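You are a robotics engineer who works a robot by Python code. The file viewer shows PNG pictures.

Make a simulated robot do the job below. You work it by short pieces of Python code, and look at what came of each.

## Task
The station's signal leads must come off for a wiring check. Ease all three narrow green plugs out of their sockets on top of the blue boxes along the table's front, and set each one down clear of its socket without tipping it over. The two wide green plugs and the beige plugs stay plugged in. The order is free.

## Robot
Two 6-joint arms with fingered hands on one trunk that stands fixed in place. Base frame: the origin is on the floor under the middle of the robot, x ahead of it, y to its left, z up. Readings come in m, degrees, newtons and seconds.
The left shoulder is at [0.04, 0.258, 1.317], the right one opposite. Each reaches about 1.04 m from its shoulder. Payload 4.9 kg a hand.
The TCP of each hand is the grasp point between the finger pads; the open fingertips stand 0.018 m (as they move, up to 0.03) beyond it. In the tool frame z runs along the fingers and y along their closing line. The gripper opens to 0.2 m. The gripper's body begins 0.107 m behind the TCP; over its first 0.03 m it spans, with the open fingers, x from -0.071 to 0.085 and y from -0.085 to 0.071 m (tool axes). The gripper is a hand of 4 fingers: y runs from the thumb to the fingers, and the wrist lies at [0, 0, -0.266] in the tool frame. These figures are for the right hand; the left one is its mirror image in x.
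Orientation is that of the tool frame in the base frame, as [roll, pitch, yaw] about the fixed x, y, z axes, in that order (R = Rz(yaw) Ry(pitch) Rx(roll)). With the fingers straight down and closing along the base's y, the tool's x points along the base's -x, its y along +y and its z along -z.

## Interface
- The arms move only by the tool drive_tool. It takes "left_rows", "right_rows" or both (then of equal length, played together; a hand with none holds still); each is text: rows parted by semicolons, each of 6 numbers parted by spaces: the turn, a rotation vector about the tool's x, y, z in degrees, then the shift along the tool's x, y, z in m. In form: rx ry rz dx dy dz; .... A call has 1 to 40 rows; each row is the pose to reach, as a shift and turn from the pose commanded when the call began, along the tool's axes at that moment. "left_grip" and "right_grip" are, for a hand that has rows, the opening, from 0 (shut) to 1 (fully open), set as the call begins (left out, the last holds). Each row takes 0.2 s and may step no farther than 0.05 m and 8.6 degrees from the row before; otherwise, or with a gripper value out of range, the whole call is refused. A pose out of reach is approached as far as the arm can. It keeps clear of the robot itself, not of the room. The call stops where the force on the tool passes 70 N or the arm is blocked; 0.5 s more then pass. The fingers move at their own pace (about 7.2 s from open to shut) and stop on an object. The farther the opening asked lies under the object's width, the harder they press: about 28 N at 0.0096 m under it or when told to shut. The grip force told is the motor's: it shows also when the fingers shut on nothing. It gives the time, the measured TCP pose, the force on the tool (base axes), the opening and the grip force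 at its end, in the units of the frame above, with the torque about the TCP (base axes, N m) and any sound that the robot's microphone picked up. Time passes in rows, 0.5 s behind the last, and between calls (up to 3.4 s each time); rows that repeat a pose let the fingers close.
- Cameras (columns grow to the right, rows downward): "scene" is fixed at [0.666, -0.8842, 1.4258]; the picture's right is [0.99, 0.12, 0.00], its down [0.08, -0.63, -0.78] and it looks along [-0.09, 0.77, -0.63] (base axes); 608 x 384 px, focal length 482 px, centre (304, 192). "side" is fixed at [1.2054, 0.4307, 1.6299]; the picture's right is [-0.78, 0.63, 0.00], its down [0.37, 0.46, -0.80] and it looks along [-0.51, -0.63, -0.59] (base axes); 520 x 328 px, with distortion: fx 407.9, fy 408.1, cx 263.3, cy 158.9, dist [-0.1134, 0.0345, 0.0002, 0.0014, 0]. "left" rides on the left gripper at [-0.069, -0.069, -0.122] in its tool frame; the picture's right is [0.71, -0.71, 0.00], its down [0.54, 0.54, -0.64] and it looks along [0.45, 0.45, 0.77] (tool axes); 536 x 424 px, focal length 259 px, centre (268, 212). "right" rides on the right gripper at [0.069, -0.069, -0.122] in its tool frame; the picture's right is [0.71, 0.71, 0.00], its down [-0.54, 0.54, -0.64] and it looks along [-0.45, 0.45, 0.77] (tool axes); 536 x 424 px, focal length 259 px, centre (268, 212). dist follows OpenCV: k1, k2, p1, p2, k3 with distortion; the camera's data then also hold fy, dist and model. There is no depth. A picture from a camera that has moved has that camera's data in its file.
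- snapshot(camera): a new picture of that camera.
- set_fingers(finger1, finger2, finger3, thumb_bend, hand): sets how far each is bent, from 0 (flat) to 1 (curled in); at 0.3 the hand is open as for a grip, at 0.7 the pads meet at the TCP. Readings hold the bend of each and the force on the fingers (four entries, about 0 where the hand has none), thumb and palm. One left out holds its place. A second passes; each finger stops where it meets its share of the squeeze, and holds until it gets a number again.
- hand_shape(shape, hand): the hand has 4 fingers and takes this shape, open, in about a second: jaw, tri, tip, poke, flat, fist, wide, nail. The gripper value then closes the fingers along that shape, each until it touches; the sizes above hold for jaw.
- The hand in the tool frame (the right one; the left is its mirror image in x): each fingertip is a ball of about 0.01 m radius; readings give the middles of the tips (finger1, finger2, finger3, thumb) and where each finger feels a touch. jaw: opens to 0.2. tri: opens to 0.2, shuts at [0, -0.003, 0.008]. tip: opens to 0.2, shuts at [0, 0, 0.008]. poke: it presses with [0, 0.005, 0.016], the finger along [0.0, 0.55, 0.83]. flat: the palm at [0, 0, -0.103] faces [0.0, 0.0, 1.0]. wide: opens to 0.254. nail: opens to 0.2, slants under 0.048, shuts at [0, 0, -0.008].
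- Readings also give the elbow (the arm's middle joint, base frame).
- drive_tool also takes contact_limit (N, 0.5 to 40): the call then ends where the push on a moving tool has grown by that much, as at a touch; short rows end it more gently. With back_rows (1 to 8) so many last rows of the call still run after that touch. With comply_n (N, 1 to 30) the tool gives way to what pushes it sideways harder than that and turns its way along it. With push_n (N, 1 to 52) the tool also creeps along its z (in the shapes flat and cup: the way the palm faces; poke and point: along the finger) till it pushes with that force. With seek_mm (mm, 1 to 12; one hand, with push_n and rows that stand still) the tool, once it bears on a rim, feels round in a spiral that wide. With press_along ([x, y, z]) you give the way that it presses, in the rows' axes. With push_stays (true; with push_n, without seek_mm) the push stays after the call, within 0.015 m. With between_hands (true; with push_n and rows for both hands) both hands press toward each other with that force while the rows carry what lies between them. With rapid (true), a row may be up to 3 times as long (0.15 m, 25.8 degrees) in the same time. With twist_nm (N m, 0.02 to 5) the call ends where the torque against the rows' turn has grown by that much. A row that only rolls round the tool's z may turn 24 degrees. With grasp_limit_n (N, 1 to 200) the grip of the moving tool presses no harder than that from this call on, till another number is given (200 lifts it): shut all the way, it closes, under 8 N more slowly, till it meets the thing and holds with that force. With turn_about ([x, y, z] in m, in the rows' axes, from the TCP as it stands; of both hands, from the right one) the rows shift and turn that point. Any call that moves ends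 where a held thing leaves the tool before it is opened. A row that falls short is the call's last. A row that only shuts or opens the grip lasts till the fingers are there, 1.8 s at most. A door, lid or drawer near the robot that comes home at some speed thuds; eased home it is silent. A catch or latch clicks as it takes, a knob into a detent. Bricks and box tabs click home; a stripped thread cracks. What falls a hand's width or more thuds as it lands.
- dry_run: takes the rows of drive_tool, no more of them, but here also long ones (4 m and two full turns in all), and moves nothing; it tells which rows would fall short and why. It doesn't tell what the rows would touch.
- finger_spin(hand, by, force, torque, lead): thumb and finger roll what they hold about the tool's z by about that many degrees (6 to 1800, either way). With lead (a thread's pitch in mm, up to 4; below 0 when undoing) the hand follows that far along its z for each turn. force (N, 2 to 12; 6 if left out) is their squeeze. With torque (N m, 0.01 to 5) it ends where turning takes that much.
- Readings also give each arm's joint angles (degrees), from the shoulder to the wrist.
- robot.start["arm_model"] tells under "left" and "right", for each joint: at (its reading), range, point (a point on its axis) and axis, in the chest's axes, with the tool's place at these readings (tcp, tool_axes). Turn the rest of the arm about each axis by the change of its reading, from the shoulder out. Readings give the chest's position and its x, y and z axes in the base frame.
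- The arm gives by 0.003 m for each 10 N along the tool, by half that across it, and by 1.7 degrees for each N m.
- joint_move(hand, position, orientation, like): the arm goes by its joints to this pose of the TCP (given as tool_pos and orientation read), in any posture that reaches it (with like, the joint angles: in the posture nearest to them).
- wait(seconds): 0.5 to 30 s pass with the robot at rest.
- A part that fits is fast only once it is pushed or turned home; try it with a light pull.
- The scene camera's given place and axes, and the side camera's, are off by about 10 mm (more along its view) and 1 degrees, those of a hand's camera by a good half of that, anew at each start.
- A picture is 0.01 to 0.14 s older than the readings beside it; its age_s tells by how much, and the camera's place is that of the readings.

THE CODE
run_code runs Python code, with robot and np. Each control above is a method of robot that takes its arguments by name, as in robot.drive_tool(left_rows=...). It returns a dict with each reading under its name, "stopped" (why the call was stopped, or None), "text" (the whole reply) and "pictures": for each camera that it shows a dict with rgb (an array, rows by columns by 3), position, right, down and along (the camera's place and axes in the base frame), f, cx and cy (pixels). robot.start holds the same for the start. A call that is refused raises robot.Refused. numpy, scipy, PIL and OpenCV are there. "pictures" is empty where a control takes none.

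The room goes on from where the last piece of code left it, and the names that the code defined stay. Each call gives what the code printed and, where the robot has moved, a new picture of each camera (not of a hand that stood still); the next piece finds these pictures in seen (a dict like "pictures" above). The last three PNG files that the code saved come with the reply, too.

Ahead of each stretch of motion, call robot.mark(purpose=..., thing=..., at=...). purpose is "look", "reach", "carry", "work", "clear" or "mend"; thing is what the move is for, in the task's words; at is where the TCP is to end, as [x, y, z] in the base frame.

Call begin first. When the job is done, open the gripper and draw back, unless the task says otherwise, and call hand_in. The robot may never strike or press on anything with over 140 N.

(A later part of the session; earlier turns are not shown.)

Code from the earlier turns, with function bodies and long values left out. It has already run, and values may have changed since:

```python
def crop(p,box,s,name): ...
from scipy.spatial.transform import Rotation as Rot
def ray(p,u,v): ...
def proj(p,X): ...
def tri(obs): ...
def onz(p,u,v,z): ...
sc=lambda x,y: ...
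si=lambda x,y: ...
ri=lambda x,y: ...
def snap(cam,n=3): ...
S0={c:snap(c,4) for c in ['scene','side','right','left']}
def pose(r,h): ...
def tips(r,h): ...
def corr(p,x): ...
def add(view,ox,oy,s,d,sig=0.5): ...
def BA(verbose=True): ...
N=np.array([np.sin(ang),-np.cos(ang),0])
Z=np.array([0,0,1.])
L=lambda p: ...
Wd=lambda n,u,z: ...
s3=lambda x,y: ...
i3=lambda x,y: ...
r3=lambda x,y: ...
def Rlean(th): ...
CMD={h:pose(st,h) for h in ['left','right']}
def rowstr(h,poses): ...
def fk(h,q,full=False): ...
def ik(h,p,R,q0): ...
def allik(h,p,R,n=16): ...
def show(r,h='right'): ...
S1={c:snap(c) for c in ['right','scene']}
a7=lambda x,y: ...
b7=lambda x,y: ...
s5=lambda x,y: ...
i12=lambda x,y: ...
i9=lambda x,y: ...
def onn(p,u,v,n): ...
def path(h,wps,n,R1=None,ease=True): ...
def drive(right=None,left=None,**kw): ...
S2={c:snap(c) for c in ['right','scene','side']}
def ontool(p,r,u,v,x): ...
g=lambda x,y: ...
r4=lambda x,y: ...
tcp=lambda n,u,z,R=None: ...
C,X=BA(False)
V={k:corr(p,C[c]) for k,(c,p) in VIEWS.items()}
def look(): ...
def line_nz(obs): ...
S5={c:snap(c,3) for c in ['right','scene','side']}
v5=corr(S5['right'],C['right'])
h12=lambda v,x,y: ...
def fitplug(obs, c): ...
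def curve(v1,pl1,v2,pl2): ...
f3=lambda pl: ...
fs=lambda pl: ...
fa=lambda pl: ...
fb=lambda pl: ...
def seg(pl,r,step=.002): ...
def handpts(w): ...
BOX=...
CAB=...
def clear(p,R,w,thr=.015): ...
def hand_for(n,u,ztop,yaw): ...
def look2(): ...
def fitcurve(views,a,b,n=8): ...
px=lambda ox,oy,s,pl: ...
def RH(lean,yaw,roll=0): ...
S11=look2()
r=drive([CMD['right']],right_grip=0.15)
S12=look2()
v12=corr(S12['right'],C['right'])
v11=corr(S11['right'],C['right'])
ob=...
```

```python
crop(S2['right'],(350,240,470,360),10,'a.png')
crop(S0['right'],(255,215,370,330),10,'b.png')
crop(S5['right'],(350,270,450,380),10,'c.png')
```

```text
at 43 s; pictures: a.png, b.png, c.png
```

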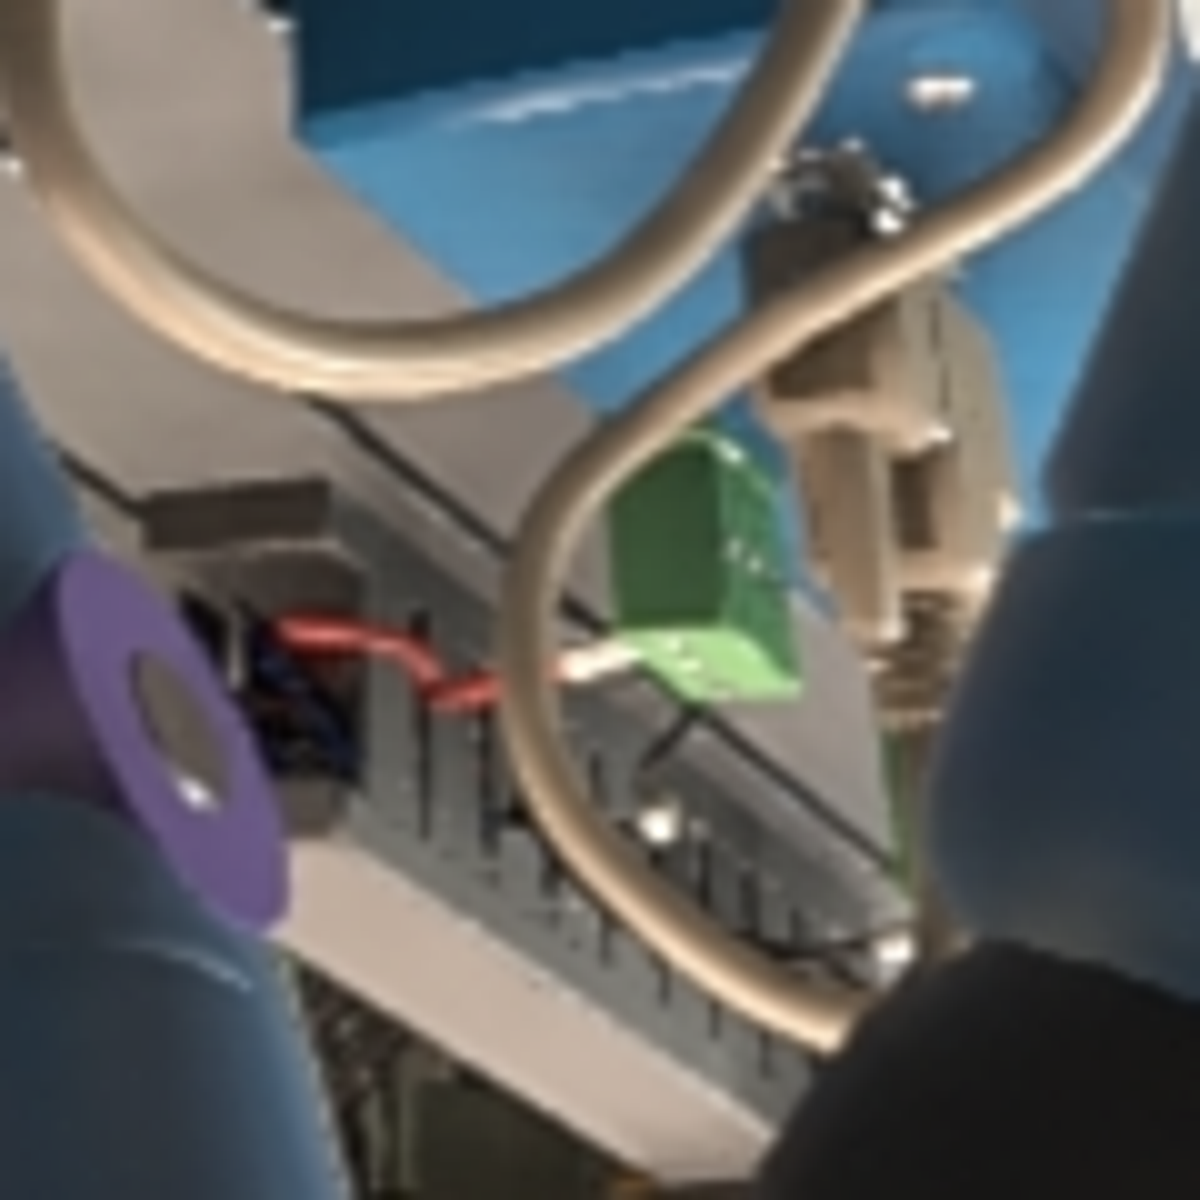

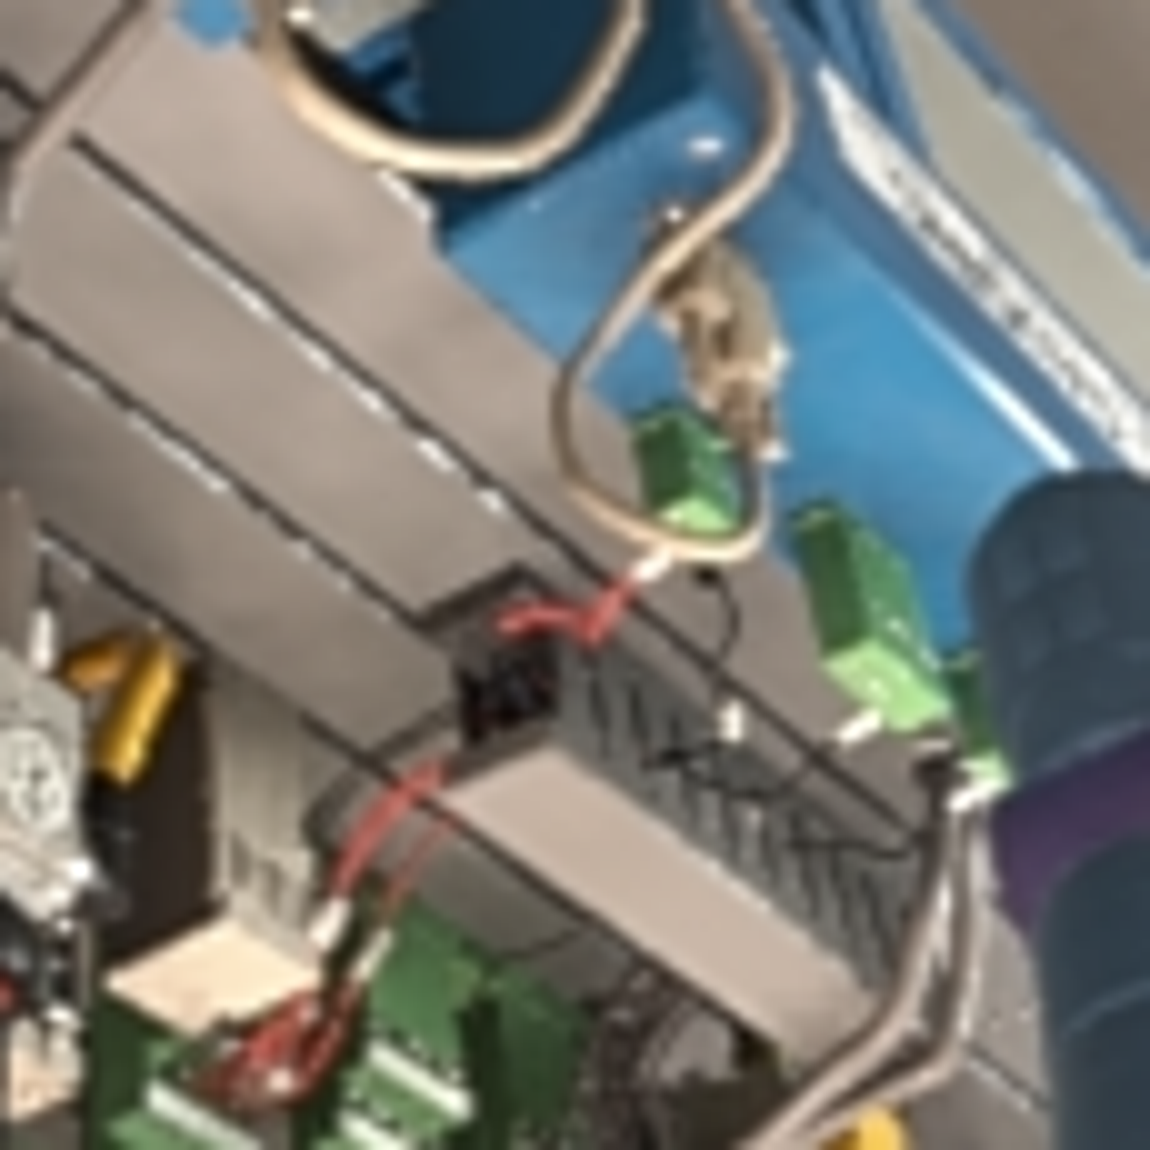

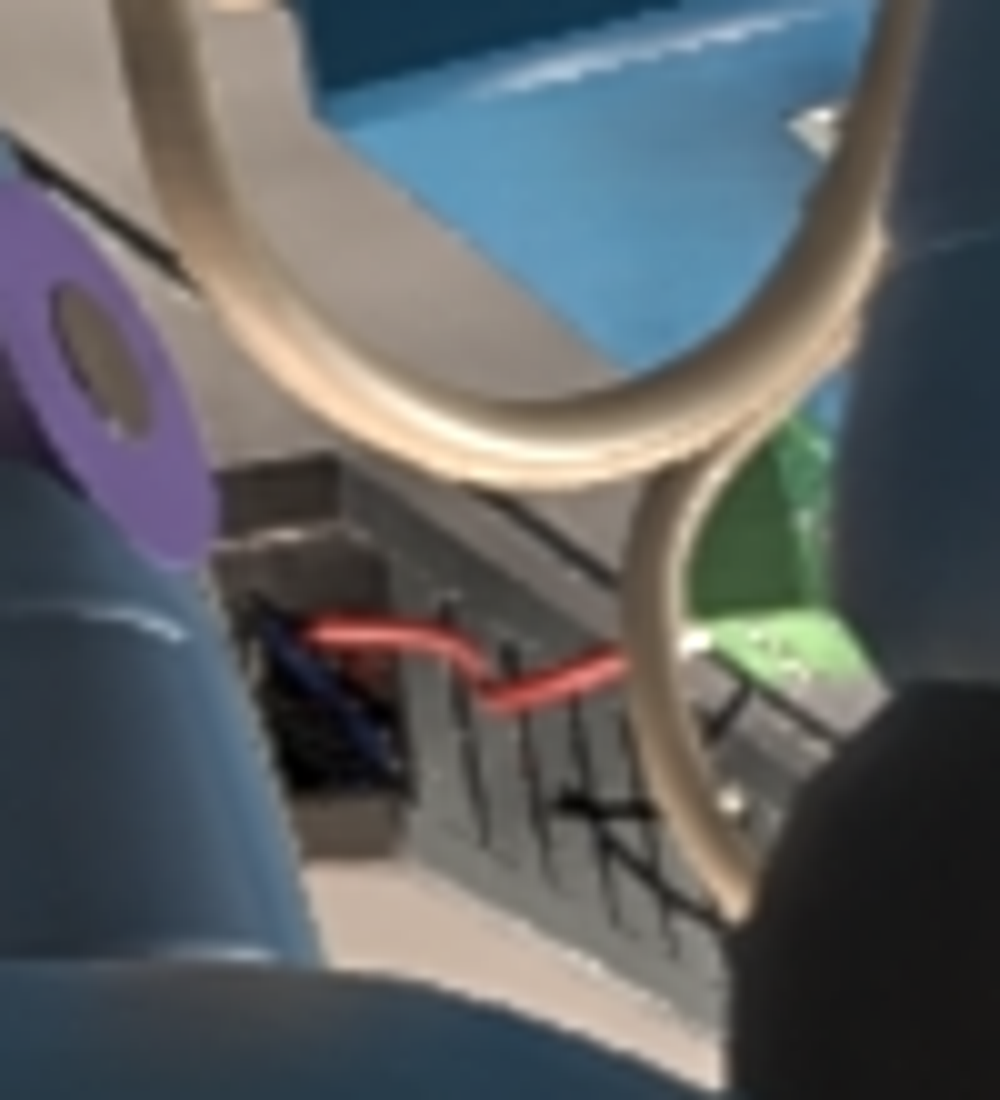

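```python
sa=lambda x,y:(V['sc0'],365+x/8,190+y/8);ib=lambda x,y:(V['si0'],150+x/10,175+y/10);rc=lambda x,y:(V['r1'],270+x/9,185+y/9)
r2a=lambda x,y:(V['r2'],350+x/10,240+y/10);r0b=lambda x,y:(V['r0'],255+x/10,215+y/10);r5c=lambda x,y:(v5,350+x/10,270+y/10)
for k,o in {'anchorB':[sa(697,473),ib(625,568),rc(568,566),r2a(278,630),r0b(498,627),r5c(308,632)],
'kinkB':[sa(638,390),ib(690,572),r2a(435,700),r0b(595,637),r5c(485,703)],
'ferruleB':[sa(500,381),ib(780,495),rc(720,553),r2a(563,668),r0b(636,574)],
'B top':[sa(382,360),ib(847,440),r2a(705,660)],
'B tf0':[sa(332,375),ib(868,411),r2a(726,622)],'B tb1':[sa(428,339),ib(826,468),r2a(692,702)],
'W2 tb0':[sa(455,186),ib(890,521),rc(934,686),r0b(820,660)],'W2 tf0':[sa(398,168),ib(941,513),rc(1000,674),r0b(868,637)],
'W2 tb1':[sa(517,94),ib(922,626),rc(1025,770),r0b(900,735)],
'duct2 ft':[sa(755,338),ib(620,553),rc(615,700),r2a(335,838),r0b(545,748)],'duct2 bt':[sa(915,392),ib(500,572),rc(462,730),r0b(445,795)],
'duct2 fbottom':[sa(714,525),r2a(330,482),r0b(522,565),r5c(338,455)],
'white f0':[sa(1183,470),ib(275,482),rc(228,812),r0b(225,918)],'white f1':[sa(1232,358),ib(297,590),rc(335,888),r0b(322,975)],'white b0':[ib(115,510),rc(112,840),r0b(105,978)],
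'hose top':[ib(320,322),rc(90,665),r0b(118,772)],'hose bend':[ib(320,560),rc(195,515),r0b(165,655)],
'red white tag':[sa(1180,398),ib(282,695),rc(365,815),r0b(330,922)],'red at duct':[sa(925,425),ib(510,738)],
'anchorC':[sa(870,110),ib(715,950),r0b(792,845)],'ferruleC':[sa(663,24),ib(912,860),r0b(950,802)],'tubeC foot':[sa(757,92),ib(892,1148)],'yellow':[ib(380,80),r3(728,782),s5(785,860)]}.items():
    x,e=tri(o);print(k,L(x),np.abs(e).max())
```

```text
anchorB [0.0735 0.2971 0.8251] 1.1
kinkB [0.0554 0.3095 0.8314] 2.2
ferruleB [0.0299 0.2905 0.8349] 1.2
B top [0.0076 0.2795 0.8392] 0.9
B tf0 [0.0004 0.2695 0.8389] 0.6
B tb1 [0.0143 0.2898 0.8403] 1.0
W2 tb0 [0.0043 0.3252 0.8524] 0.8
W2 tf0 [-0.0091  0.3253  0.852 ] 0.8
W2 tb1 [0.0045 0.3632 0.8528] 0.7
duct2 ft [0.0749 0.316  0.8489] 0.8
duct2 bt [0.1082 0.3144 0.85  ] 2.5
duct2 fbottom [0.075  0.3166 0.7938] 0.9
white f0 [0.1609 0.2928 0.873 ] 0.9
white f1 [0.1602 0.3317 0.873 ] 1.5
white b0 [0.2017 0.2945 0.8738] 0.7
hose top [0.1441 0.2301 0.8694] 1.8
hose bend [0.155  0.2618 0.8122] 2.0
red white tag [0.1621 0.3424 0.8501] 4.8
red at duct [0.1096 0.344  0.8164] 0.3
anchorC [0.0694 0.4317 0.8254] 0.3
ferruleC [0.0195 0.4244 0.8361] 0.3
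tubeC foot [0.036  0.4723 0.7894] 0.1
yellow [0.1171 0.1197 0.8578] 0.9
at 43 s; pictures: none, as the robot has not moved
```

```python
BOX['white']=((.16,.292,.79),(.203,.332,.874));BOX['duct2']=((.074,.315,.79),(.108,.53,.851));BOX['table']=((.015,-.5,.7),(.5,1,.794))
BOX['reg1']=((.112,.105,.79),(.22,.215,.98));BOX['reg2']=((.112,.525,.79),(.22,.635,.98))
CAB['hose']=seg([(.146,.21,.873),(.145,.23,.869),(.146,.25,.85),(.155,.262,.812),(.17,.26,.8)],.006)
CAB['tubeC']=seg([(.036,.472,.79),(.04,.475,.83),(.072,.475,.855),(.185,.51,.871)],.004)
RC=RH(18,-5);pC=tcp(-.002,.4133,.8335,RC)
print('grasp',clear(pC,RC,.029),ik('right',pC,RC,[46,-16,0,45,-1,-86,-27]))
for yaw in(-25,-35):
    R=RH(18,yaw);p=tcp(-.003,.45,.829,R);print('set',clear(p,R,.029),ik('right',p,R,[46,-16,0,45,-1,-86,-27]))
p0,R0=CMD['right'];hov=tcp(-.012,.411,.875,RC)
up=[(p0+d*Z-.15*d*N,R0) for d in(.002,.006,.012,.02,.03)]
sv=CMD['right'];CMD['right']=up[-1]
base=path('right',[Wd(-.02,.045,.905),Wd(-.042,.11,.945),Wd(-.045,.27,.948),Wd(-.028,.385,.925),hov],200,RC,ease=False);CMD['right']=sv
s=np.arange(1,24)/23;s=np.interp(s,[0,.1,.25,.7,.87,1],[0,.065,.22,.8,.95,1])
psR=up+[base[int(round(t*200))-1] for t in s]
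for p,R in psR:print(L(p),clear(p,R,.03,.012))
pl=np.array([.66,.29,1.067])
psL=path('left',[pl],18);psL+=[psL[-1]]*(len(psR)-18)
print(robot.dry_run(right_rows=rowstr('right',psR),left_rows=rowstr('left',psL))['text'])
```

```text
grasp {'f2-box2': 12.2, 'f2-beige3': 1.4, 'f2-cab3': 3.1, 'th-W2': 0.7, 'th-box2': 11.7, 'far-duct2': 7.9} (array([ 53.3971, -14.6287,   0.    ,  35.4331,   6.1221, -91.2536,
       -19.3538]), np.float64(3.951437855368919e-13))
set {'f2-box2': 7.7, 'th-box2': 7.2, 'far-duct2': 3.4} (array([ 67.1124, -17.1234,   0.    ,   9.7358,  -0.7445, -81.6917,
         5.4753]), np.float64(21.711393146601214))
set {'f2-box2': 7.7, 'f2-tubeC': 14.2, 'th-box2': 7.2, 'far-duct2': 3.4} (array([ 67.2676, -17.4014,   0.    ,   9.7357,  -0.5364, -84.2134,
        16.3292]), np.float64(31.99379114188546))
[-0.0067  0.0375  0.8336] {'f2-box1': 5.3, 'th-box1': 5.7, 'far-duct1': 3.8}
[-0.0073  0.0375  0.8376] {'f2-box1': 9.3, 'th-box1': 9.7, 'far-duct1': 7.8}
[-0.0082  0.0375  0.8436] {}
[-0.0094  0.0375  0.8516] {}
[-0.0109  0.0375  0.8616] {}
[-0.0134  0.0383  0.8756] {}
[-0.0156  0.0396  0.8869] {}
[-0.0196  0.0443  0.9035] {}
[-0.025   0.0551  0.9187] {}
[-0.0311  0.071   0.9304] {}
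[-0.0376  0.0924  0.9399] {}
[-0.0435  0.1174  0.9467] {}
[-0.0473  0.1421  0.9505] {}
[-0.0493  0.1666  0.952 ] {}
[-0.0497  0.1932  0.9518] {}
[-0.0489  0.218   0.9506] {}
[-0.0472  0.2434  0.9491] {}
[-0.045   0.2696  0.948 ] {}
[-0.0426  0.2968  0.9475] {}
[-0.0395  0.326   0.9461] {}
[-0.0359  0.3511  0.9421] {}
[-0.0328  0.3674  0.9366] {}
[-0.0292  0.3815  0.9281] {}
[-0.0254  0.3916  0.9177] {}
[-0.0207  0.4011  0.9031] {}
[-0.0189  0.4042  0.8971] {}
[-0.0164  0.4083  0.8889] {}
[-0.0145  0.4112  0.8826] {}
left hand would fall short: row 5, 6, 7, 8, 9, 10, 11, 12, 13, 14, 15, 16, 17, 18, 19, 20, 21, 22, 23, 24, 25, 26, 27, 28 (row 5: joint 5 at its end (1 is at the shoulder); short by 0.004 m and 0.0 degrees; no clear posture reaches the last pose from here; it does with the tool turned by [28.0, -10.0, 0.0] degrees about the base axes)
left fingertips at the last pose, as now bent (base frame): [[0.762, 0.252, 1.059], [0.697, 0.393, 1.059], [0.556, 0.328, 1.059], [0.621, 0.187, 1.059]]
right fingertips at the last pose, as now bent (base frame): [[0.68, -0.046, 0.846], [0.813, -0.095, 0.874], [0.913, -0.182, 0.935], [0.789, -0.137, 0.874]]
at 43 s; pictures: scene, side
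```

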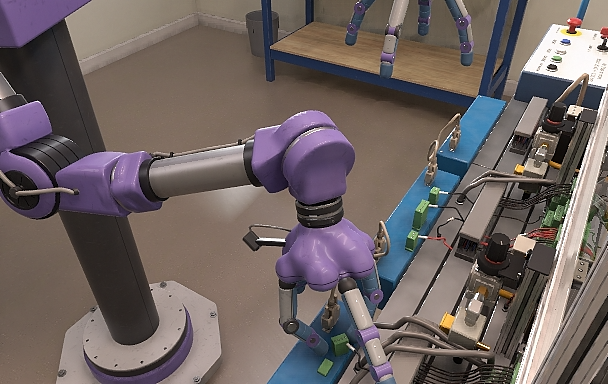

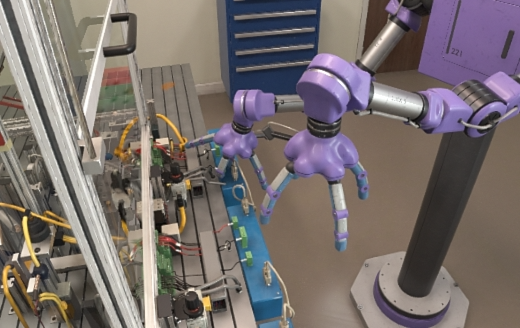

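```python
SH=np.array([.04,-.258,1.317])
wd=lambda p,R:np.linalg.norm(p-.266*R[:,2]-SH)
for q4 in [10,15,20,25,30]:print(q4,wd(*fk('right',[60,-17,0,q4,0,-85,0])))
res=[]
for lean in[18,21,24,27]:
  for roll in[0,3,6]:
    for gy in[-3,-7]:
      Rg=RH(lean,gy,roll);g=clear(tcp(-.002,.4138,.8345,Rg),Rg,.028,.02)
      for sy in[-10,-15,-20,-25]:
        R=RH(lean,sy,roll);p=tcp(.002,.447,.830,R);s=clear(p,R,.028,.02)
        res.append((lean,roll,gy,sy,round(wd(p,R),4),min(g.items(),key=lambda a:a[1]),min(s.items(),key=lambda a:a[1])))
for a in res:
    if a[4]<.782 and a[5][1]>-3 and a[6][1]>0:print(a)
ql=np.array(r['left_joint angles']);pl0,Rl0=CMD['left']
for dq in [(0,22,0,0,0,0,0),(-8,20,0,15,0,0,0),(-12,20,0,25,0,10,0)]:
    p,R,J=fk('left',ql+dq,True);print(dq,p,L(p),L(J[5]),R[:,2])
```

```text
10 0.7734292091445771
15 0.7725988104405195
20 0.7702992460182925
25 0.7665349069008153
30 0.7613129814574237
(18, 3, -3, -10, np.float64(0.7742), ('th-W2', -1.1), ('far-duct2', 4.4))
(18, 3, -3, -15, np.float64(0.7792), ('th-W2', -1.1), ('far-duct2', 4.4))
(18, 3, -7, -10, np.float64(0.7742), ('th-W2', 0.8), ('far-duct2', 4.4))
(18, 3, -7, -15, np.float64(0.7792), ('th-W2', 0.8), ('far-duct2', 4.4))
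(18, 6, -7, -10, np.float64(0.7644), ('th-W2', -1.0), ('far-duct2', 4.2))
(18, 6, -7, -15, np.float64(0.7687), ('th-W2', -1.0), ('far-duct2', 4.2))
(18, 6, -7, -20, np.float64(0.7736), ('th-W2', -1.0), ('far-duct2', 4.2))
(18, 6, -7, -25, np.float64(0.7789), ('th-W2', -1.0), ('far-duct2', 4.2))
(21, 0, -3, -10, np.float64(0.7778), ('f2-beige3', -1.6), ('f2-beige3', 6.3))
(21, 0, -7, -10, np.float64(0.7778), ('f2-beige3', 1.3), ('f2-beige3', 6.3))
(21, 3, -3, -10, np.float64(0.7678), ('th-W2', -0.8), ('f2-beige3', 6.6))
(21, 3, -3, -15, np.float64(0.7738), ('th-W2', -0.8), ('th-box2', 6.9))
(21, 3, -3, -20, np.float64(0.7804), ('th-W2', -0.8), ('th-box2', 6.9))
(21, 3, -7, -10, np.float64(0.7678), ('th-W2', 1.4), ('f2-beige3', 6.6))
(21, 3, -7, -15, np.float64(0.7738), ('th-W2', 1.4), ('th-box2', 6.9))
(21, 3, -7, -20, np.float64(0.7804), ('th-W2', 1.4), ('th-box2', 6.9))
(21, 6, -3, -10, np.float64(0.7581), ('th-W2', -2.8), ('th-box2', 5.7))
(21, 6, -3, -15, np.float64(0.7634), ('th-W2', -2.8), ('th-box2', 5.7))
(21, 6, -3, -20, np.float64(0.7694), ('th-W2', -2.8), ('th-box2', 5.7))
(21, 6, -3, -25, np.float64(0.7758), ('th-W2', -2.8), ('th-box2', 5.7))
(21, 6, -7, -10, np.float64(0.7581), ('th-W2', -0.2), ('th-box2', 5.7))
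(21, 6, -7, -15, np.float64(0.7634), ('th-W2', -0.2), ('th-box2', 5.7))
(21, 6, -7, -20, np.float64(0.7694), ('th-W2', -0.2), ('th-box2', 5.7))
(21, 6, -7, -25, np.float64(0.7758), ('th-W2', -0.2), ('th-box2', 5.7))
(24, 0, -7, -10, np.float64(0.7719), ('f2-cab3', -1.0), ('f2-beige3', 4.2))
(24, 0, -7, -15, np.float64(0.7796), ('f2-cab3', -1.0), ('th-box2', 8.2))
(24, 3, -3, -10, np.float64(0.762), ('f2-beige3', -2.0), ('f2-beige3', 4.6))
(24, 3, -3, -15, np.float64(0.769), ('f2-beige3', -2.0), ('th-box2', 6.9))
(24, 3, -3, -20, np.float64(0.7766), ('f2-beige3', -2.0), ('th-box2', 6.9))
(24, 3, -7, -10, np.float64(0.762), ('f2-beige3', 0.5), ('f2-beige3', 4.6))
(24, 3, -7, -15, np.float64(0.769), ('f2-beige3', 0.5), ('th-box2', 6.9))
(24, 3, -7, -20, np.float64(0.7766), ('f2-beige3', 0.5), ('th-box2', 6.9))
(24, 6, -3, -10, np.float64(0.7525), ('th-W2', -2.0), ('f2-cab3', 3.5))
(24, 6, -3, -15, np.float64(0.7588), ('th-W2', -2.0), ('th-box2', 5.7))
(24, 6, -3, -20, np.float64(0.7658), ('th-W2', -2.0), ('th-box2', 5.7))
(24, 6, -3, -25, np.float64(0.7734), ('th-W2', -2.0), ('th-box2', 5.7))
(24, 6, -7, -10, np.float64(0.7525), ('th-W2', 0.8), ('f2-cab3', 3.5))
(24, 6, -7, -15, np.float64(0.7588), ('th-W2', 0.8), ('th-box2', 5.7))
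(24, 6, -7, -20, np.float64(0.7658), ('th-W2', 0.8), ('th-box2', 5.7))
(24, 6, -7, -25, np.float64(0.7734), ('th-W2', 0.8), ('th-box2', 5.7))
(27, 3, -7, -10, np.float64(0.7569), ('f2-beige3', -1.4), ('f2-cab3', 1.6))
(27, 3, -7, -15, np.float64(0.7649), ('f2-beige3', -1.4), ('f2-cab3', 6.6))
(27, 3, -7, -20, np.float64(0.7735), ('f2-beige3', -1.4), ('th-box2', 6.9))
(27, 6, -3, -10, np.float64(0.7475), ('f2-beige3', -1.7), ('f2-cab3', 0.6))
(27, 6, -3, -15, np.float64(0.7549), ('f2-beige3', -1.7), ('f2-cab3', 5.2))
(27, 6, -3, -20, np.float64(0.7629), ('f2-beige3', -1.7), ('th-box2', 5.7))
(27, 6, -3, -25, np.float64(0.7716), ('f2-beige3', -1.7), ('th-box2', 5.7))
(27, 6, -7, -10, np.float64(0.7475), ('f2-beige3', 0.1), ('f2-cab3', 0.6))
(27, 6, -7, -15, np.float64(0.7549), ('f2-beige3', 0.1), ('f2-cab3', 5.2))
(27, 6, -7, -20, np.float64(0.7629), ('f2-beige3', 0.1), ('th-box2', 5.7))
(27, 6, -7, -25, np.float64(0.7716), ('f2-beige3', 0.1), ('th-box2', 5.7))
(0, 22, 0, 0, 0, 0, 0) [0.7698 0.3127 1.053 ] [-0.2223  0.7867  1.053 ] [-0.1993  0.7536  1.3157] [-0.0256  0.1494 -0.9884]
(-8, 20, 0, 15, 0, 0, 0) [0.7662 0.2859 1.051 ] [-0.2142  0.7609  1.051 ] [-0.223   0.7175  1.313 ] [ 0.0996  0.1333 -0.9861]
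(-12, 20, 0, 25, 0, 10, 0) [0.7848 0.2534 1.0727] [-0.1836  0.7394  1.0727] [-0.2518  0.7049  1.3272] [ 0.2876  0.0079 -0.9577]
at 43 s; pictures: none, as the robot has not moved
```

```python
RC=RH(24,-8,4.5);hov=tcp(-.010,.409,.874,RC)
sv=CMD['right'];CMD['right']=up[-1]
base=path('right',[Wd(-.02,.045,.905),Wd(-.042,.11,.945),Wd(-.045,.27,.948),Wd(-.028,.38,.925),hov],200,RC,ease=False);CMD['right']=sv
s=np.arange(1,24)/23;s=np.interp(s,[0,.1,.25,.7,.87,1],[0,.065,.22,.8,.95,1])
psR=up+[base[int(round(t*200))-1] for t in s]
print([clear(p,R,.03,.01) for p,R in psR[2:]])
a0,A0=fk('left',ql);psL=[]
for t in np.minimum(np.arange(1,len(psR)+1)/18,1):
    t=t*t*(3-2*t);a,A=fk('left',ql+t*np.array([-8,21,0,15,0,0,0]));psL.append((pl0+a-a0,A@A0.T@Rl0))
d=robot.dry_run(right_rows=rowstr('right',psR),left_rows=rowstr('left',psL))['text'];print(d)
if 'every row' in d:
    robot.mark(purpose='reach',thing='far narrow green plug',at=hov.tolist())
    r=drive(psR,psL);r13=r
    S13={c:snap(c,3) for c in ['right','scene','side']}
    crop(S13['right'],(0,0,536,424),3,'a.png')
    crop(S13['right'],(225,110,315,205),12,'b.png')
    crop(S13['scene'],(296,301,396,381),12,'c.png')
```

```text
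[{}, {}, {}, {}, {}, {}, {}, {}, {}, {}, {}, {}, {}, {}, {}, {}, {}, {}, {}, {}, {}, {}, {}, {}, {}, {}]
right hand would fall short: row 20, 21, 22, 23, 24, 25, 26, 27, 28 (row 20: the arm would meet the robot's body; short by 0.013 m and 1.0 degrees; no clear posture reaches the last pose from here; it does with the tool turned by [14.0, 3.0, 5.0] degrees about the base axes)
left fingertips at the last pose, as now bent (base frame): [[0.877, 0.298, 1.053], [0.767, 0.409, 1.058], [0.658, 0.302, 1.032], [0.767, 0.191, 1.027]]
right fingertips at the last pose, as now bent (base frame): [[0.69, -0.042, 0.831], [0.815, -0.098, 0.875], [0.901, -0.191, 0.947], [0.789, -0.139, 0.871]]
at 43 s; pictures: scene, side
```

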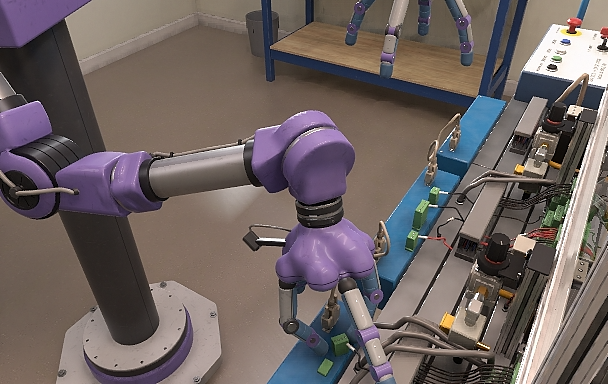

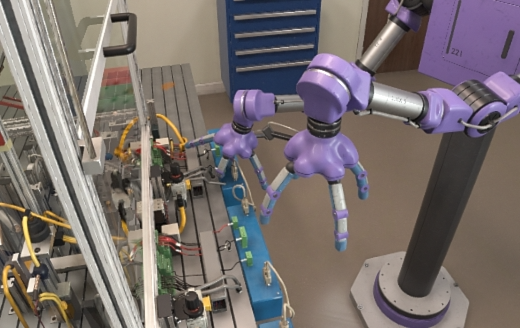

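```python
q=np.array(r['right_joint angles'])
for i,(p,R) in enumerate(psR):
    q,e=ik('right',p,R,q)
    if i>15:print(i+1,q.round(1))
def dr(poses):
    ps=[(Wd(-.04,.11,.945),poses[0][1])]+poses
    t=robot.dry_run(right_rows=rowstr('right',ps),left_rows=rowstr('left',[psL[-1]]*len(ps)))['text'];return t.split('\n')[0][:150]
for lean,yaw,roll,n,u,z in [(24,-8,4.5,-.002,.413,.834),(24,-15,4.5,0,.447,.83),(21,-7,5,-.002,.413,.834),(21,-13,5,0,.447,.83),(21,-7,5,-.01,.41,.874),(18,-7,6,-.002,.413,.834),(18,-10,6,0,.447,.83),(18,-7,6,-.01,.41,.874)]:
    R=RH(lean,yaw,roll);p=tcp(n,u,z,R);print((lean,yaw,roll,n,u,z),ik('right',p,R,q)[0].round(1),dr([(p,R)]))
```

```text
17 [  31.4   -9.2    0.    89.3   23.  -128.9   -3.9]
18 [  32.8  -11.5    0.    86.3   19.5 -125.7   -6.1]
19 [  34.4  -13.6    0.    83.    16.2 -122.4   -7.9]
20 [  36.4  -15.5    0.    78.8   13.1 -118.8   -9.5]
21 [  38.1  -16.8    0.    74.7   10.7 -115.1  -10.9]
22 [  39.3  -17.4    0.    71.5    9.1 -112.1  -11.9]
23 [  40.3  -17.7    0.    68.3    7.6 -108.8  -13.1]
24 [  41.1  -17.7    0.    65.3    6.4 -105.6  -14.2]
25 [  41.9  -17.5    0.    61.7    5.  -101.6  -15.6]
26 [  42.3  -17.4    0.    60.3    4.6 -100.   -16.1]
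27 [ 42.7 -17.3   0.   58.3   3.9 -97.9 -16.8]
28 [ 43.1 -17.2   0.   56.8   3.4 -96.3 -17.4]
(24, -8, 4.5, -0.002, 0.413, 0.834) [ 44.7 -16.    0.   48.6   0.7 -88.2 -18. ] every row is in reach
(24, -15, 4.5, 0, 0.447, 0.83) [ 55.3 -17.8   0.   29.   -5.  -81.8  -5.8] every row is in reach
(21, -7, 5, -0.002, 0.413, 0.834) [ 46.4 -14.9   0.   46.8   5.5 -89.9 -19.2] every row is in reach
(21, -13, 5, 0, 0.447, 0.83) [ 56.3 -16.6   0.   28.4  -0.1 -82.5  -9.4] every row is in reach
(21, -7, 5, -0.01, 0.41, 0.874) [ 44.9 -15.9   0.   55.    8.4 -98.2 -17.9] every row is in reach
(18, -7, 6, -0.002, 0.413, 0.834) [ 48.1 -13.7   0.   44.8  10.2 -91.2 -19.5] every row is in reach
(18, -10, 6, 0, 0.447, 0.83) [ 56.7 -15.3   0.   28.6   5.4 -83.1 -14.4] every row is in reach
(18, -7, 6, -0.01, 0.41, 0.874) [ 46.5 -14.6   0.   53.2  13.2 -99.9 -17.5] every row is in reach
at 43 s; pictures: scene, side
```

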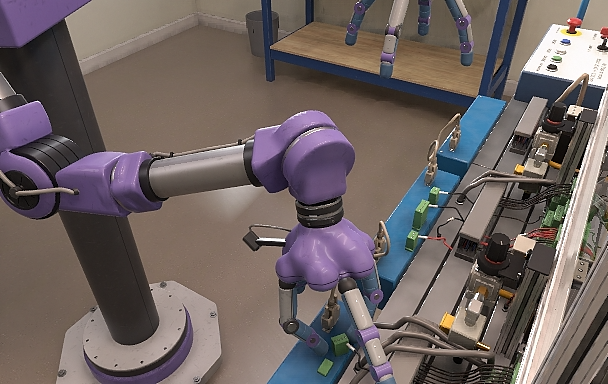

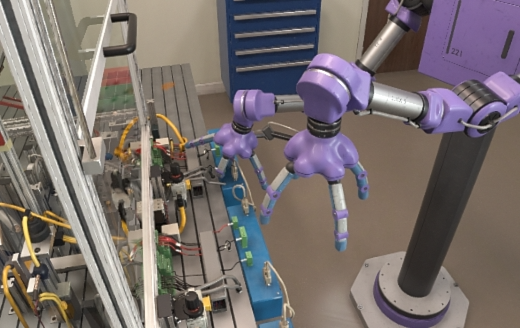

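```python
RC=RH(21,-7,5);hov=tcp(-.008,.410,.874,RC)
sv=CMD['right'];CMD['right']=up[-1]
base=path('right',[Wd(-.02,.045,.905),Wd(-.040,.11,.945),Wd(-.036,.24,.95),Wd(-.016,.375,.918),hov],200,RC,ease=False);CMD['right']=sv
rv=Rot.from_matrix(R0.T@RC).as_rotvec()
base=[(p,R0@Rot.from_rotvec(rv*min(1,(i+1)/130)).as_matrix()) for i,(p,_) in enumerate(base)]
psR=up+[base[int(round(t*200))-1] for t in s]
cl=[clear(p,R,.03,.008) for p,R in psR[2:]];print(cl)
d=robot.dry_run(right_rows=rowstr('right',psR),left_rows=rowstr('left',psL))['text'];print(d)
if 'every row' in d and not any(cl):
    robot.mark(purpose='reach',thing='far narrow green plug',at=hov.tolist())
    r=drive(psR,psL);r13=r
    S13={c:snap(c,3) for c in ['right','scene','side']}
    crop(S13['right'],(0,0,536,424),3,'a.png')
    crop(S13['right'],(225,110,315,205),12,'b.png')
    crop(S13['scene'],(296,301,396,381),12,'c.png')
```

```text
[{}, {}, {}, {}, {}, {}, {}, {}, {}, {}, {}, {}, {}, {}, {}, {}, {}, {}, {}, {}, {}, {}, {}, {}, {}, {}]
every row is in reach
left fingertips at the last pose, as now bent (base frame): [[0.877, 0.298, 1.053], [0.767, 0.409, 1.058], [0.658, 0.302, 1.032], [0.767, 0.191, 1.027]]
right fingertips at the last pose, as now bent (base frame): [[0.689, -0.043, 0.838], [0.817, -0.098, 0.875], [0.908, -0.191, 0.94], [0.791, -0.139, 0.871]]
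t 49.0 stop None L [-0.0113  0.4109  0.881 ] rot [-2.5 -9.2  8.1] F(n,u,z) [-0.3  0.6  0.7] w 0.0281 gf 0.0 [0.0, 0.0, 0.0, 0.1, 0.0, 0.1]
   tips [[-0.0051, 0.4361, 0.8755], [-0.0112, 0.3875, 0.872]] q [45.6, -15.9, 0.0, 53.6, 8.0, -97.8, -17.6] []
at 49 s; pictures: scene, right, left, side, a.png, b.png, c.png
```

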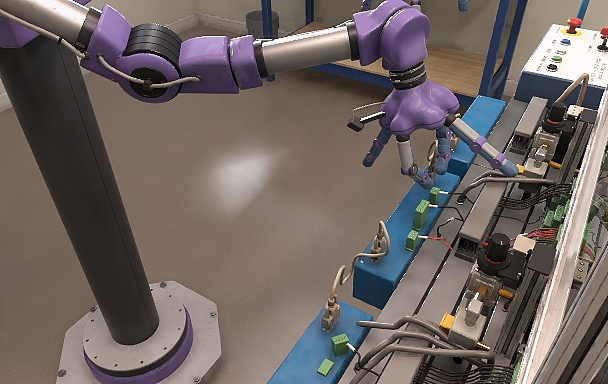

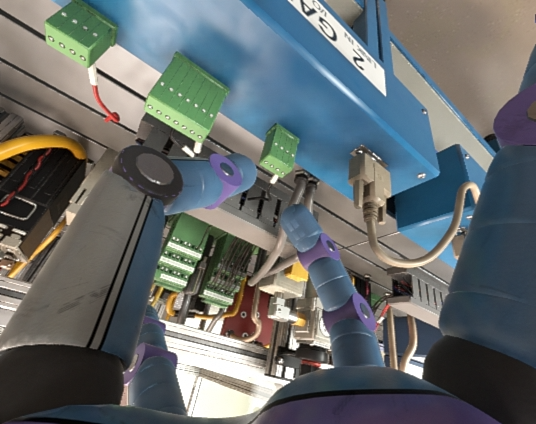

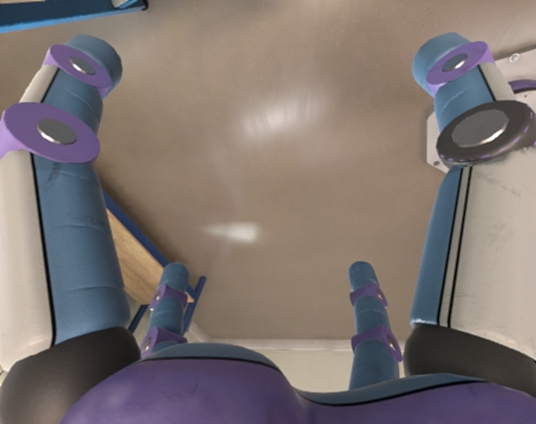

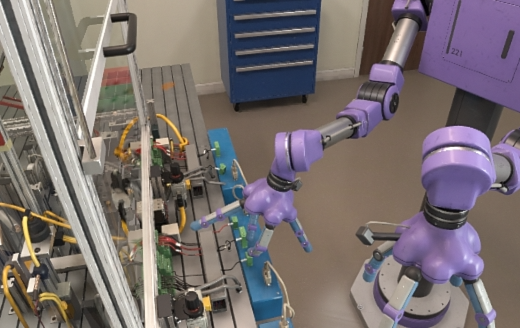

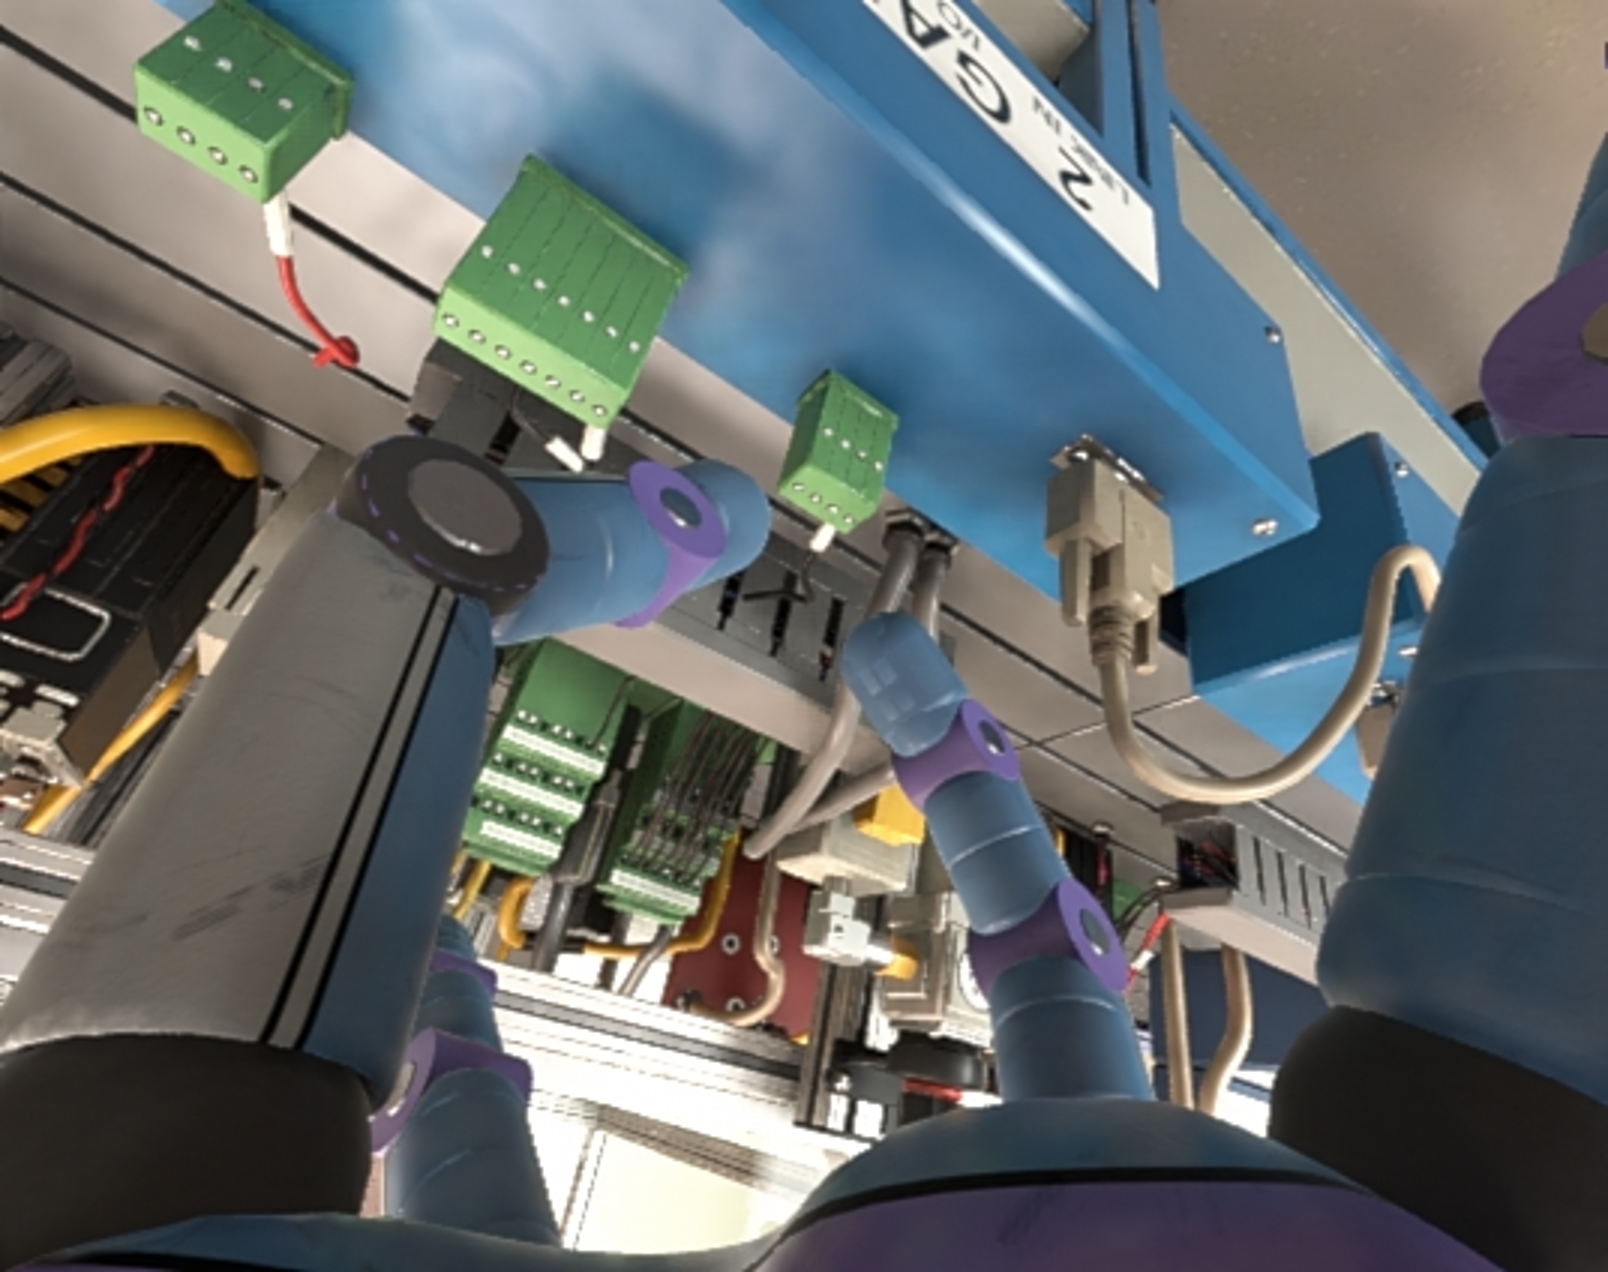

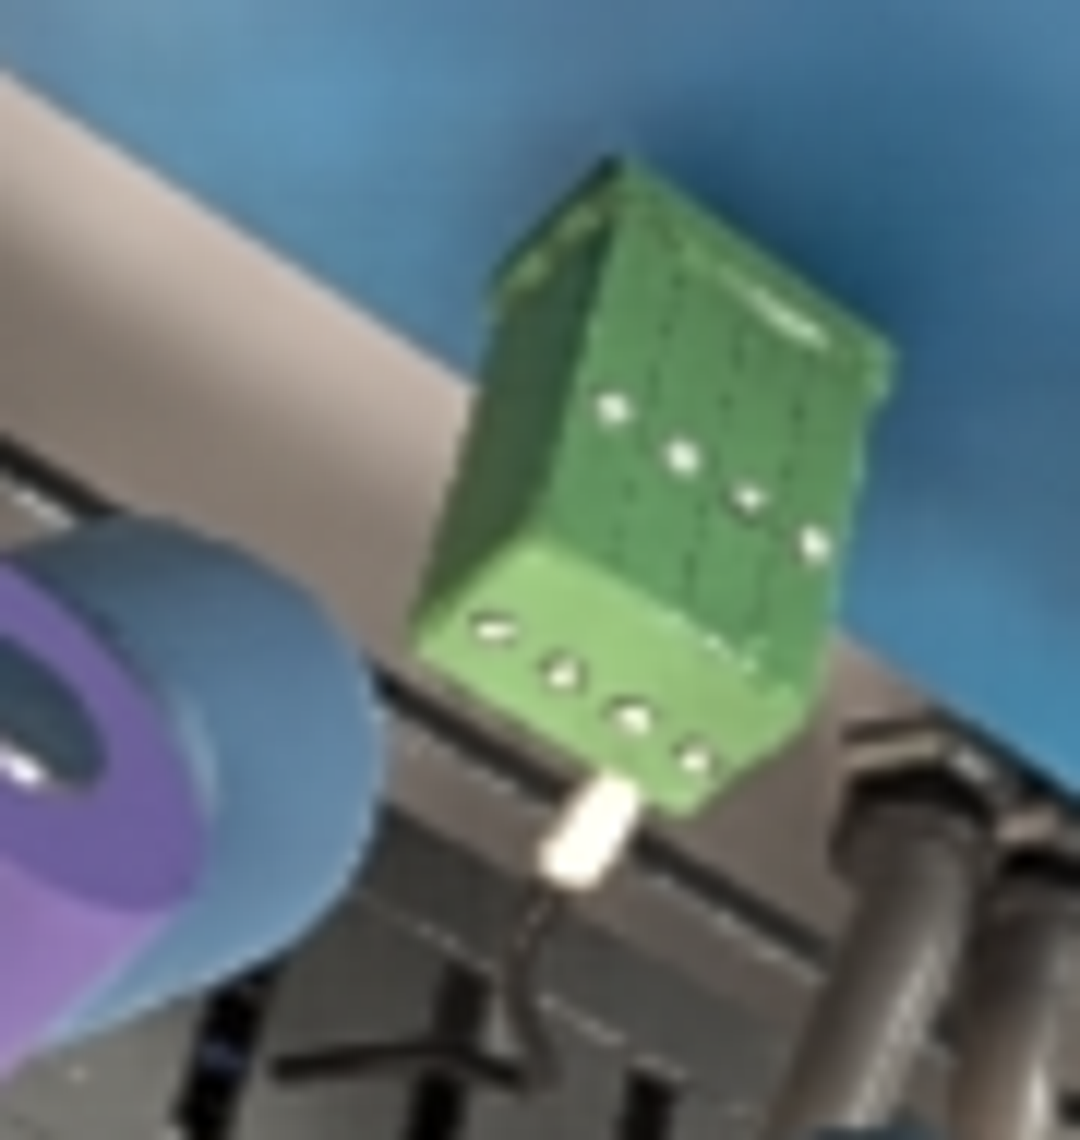

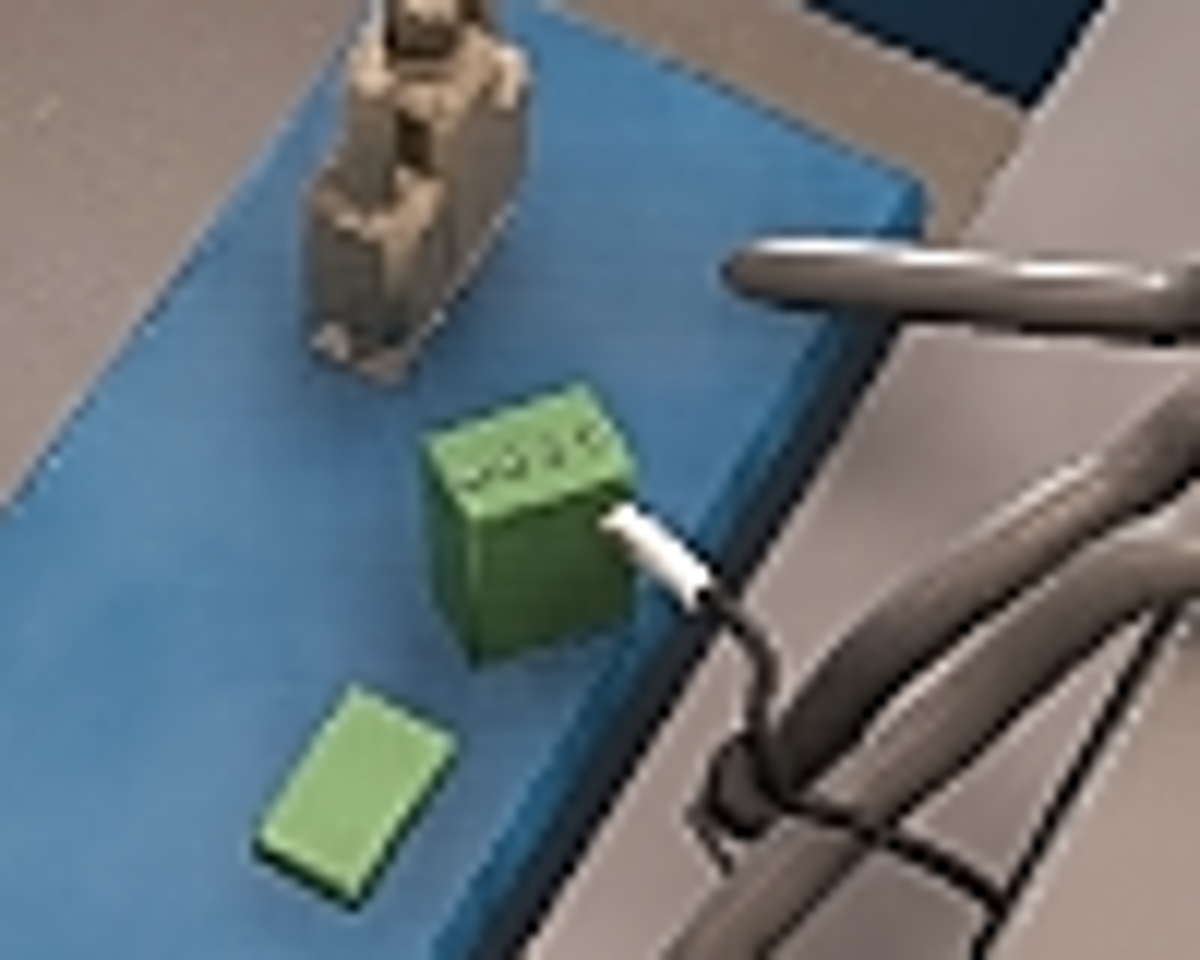

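```python
v13=corr(S13['right'],C['right'])
k12=lambda x,y:(v13,225+x/12,110+y/12);k3=lambda x,y:(v13,x/3,y/3)
s12=lambda x,y:(V['sc0'],390+x/12,175+y/12)
for k,o in {'C':[k12(612,678),s12(540,185),i9(395,492),b7(634,949)],'C tb0':[k12(408,648),s12(552,230),ib(952,768)],'C tf1':[k12(812,708),s12(527,138),ib(1025,824)],
'B tb1':[k3(265,205),sa(428,339),ib(826,468),r2a(692,702)],'B tf0':[k3(135,68),sa(332,375),ib(868,411),r2a(726,622)],
'W2 tb0':[k3(435,329),sa(455,186),ib(890,521),rc(934,686)],'W2 tb1':[k3(603,431),sa(517,94),ib(922,626),rc(1025,770)],
's2f':[k3(1265,526),i9(657,836),b7(960,985)],'anchorC':[k12(272,1072),ib(715,950),r0b(792,845)],'neck3':[k3(1110,660),b7(857,1100),i9(548,625)],'screw3':[k3(1076,620),b7(826,1085)],'anchorB':[k3(318,364),r2a(278,630),sa(697,473)]}.items():
    x,e=tri(o);print(k,L(x),np.abs(e).max())
ob=[(k,)+k12(*q) for k,q in {'s0':(494,628),'s1':(563,672),'s2':(631,716),'s3':(695,760),'tb1':(685,820),'tf1':(812,708),'tb0':(408,648),'tf0':(533,530)}.items()]
fitplug(ob,[0,.413,.84])
print(onn(*k12(622,152),-.0098),onn(*k12(625,225),-.0088),onn(*k12(533,530),-.0088),onn(*k12(612,408),-.0092))
print(proj(V['sc0'],tips(r13,'right')),proj(V['si0'],tips(r13,'right')))
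crop(S13['scene'],(390,140,490,225),12,'a.png');crop(S13['side'],(215,205,295,290),12,'b.png')
```

```text
C [-0.0021  0.4133  0.8418] 0.3
C tb0 [0.0042 0.4026 0.8421] 0.5
C tf1 [-0.0086  0.4237  0.8413] 0.5
B tb1 [0.0142 0.2895 0.8402] 1.1
B tf0 [0.0006 0.2691 0.8394] 1.7
W2 tb0 [0.0047 0.3253 0.8528] 0.5
W2 tb1 [0.0048 0.3621 0.853 ] 1.8
s2f [-0.0495  0.5185  0.8115] 1.1
anchorC [0.0701 0.4305 0.8261] 2.1
neck3 [-0.0286  0.4829  0.861 ] 1.6
screw3 [-0.0287  0.4683  0.8603] 1.9
anchorB [0.0732 0.2964 0.8252] 0.7
top centre [-0.0011  0.414   0.8399] euler n,u,z [ 2.  -2.3  1.5] off [0. 0.] rms 0.09688332266806382
[-0.0098  0.4016  0.8112] [-0.0088  0.4035  0.8154] [-0.0088  0.4026  0.842 ] [-0.0092  0.4054  0.8302]
[[367.703  162.6364]
 [440.5207 169.2278]
 [511.4153 171.1178]
 [427.8767 182.9696]] [[308.5862 248.9444]
 [251.6612 252.1677]
 [194.5157 226.2867]
 [249.8147 238.0096]]
at 49 s; pictures: a.png, b.png
```

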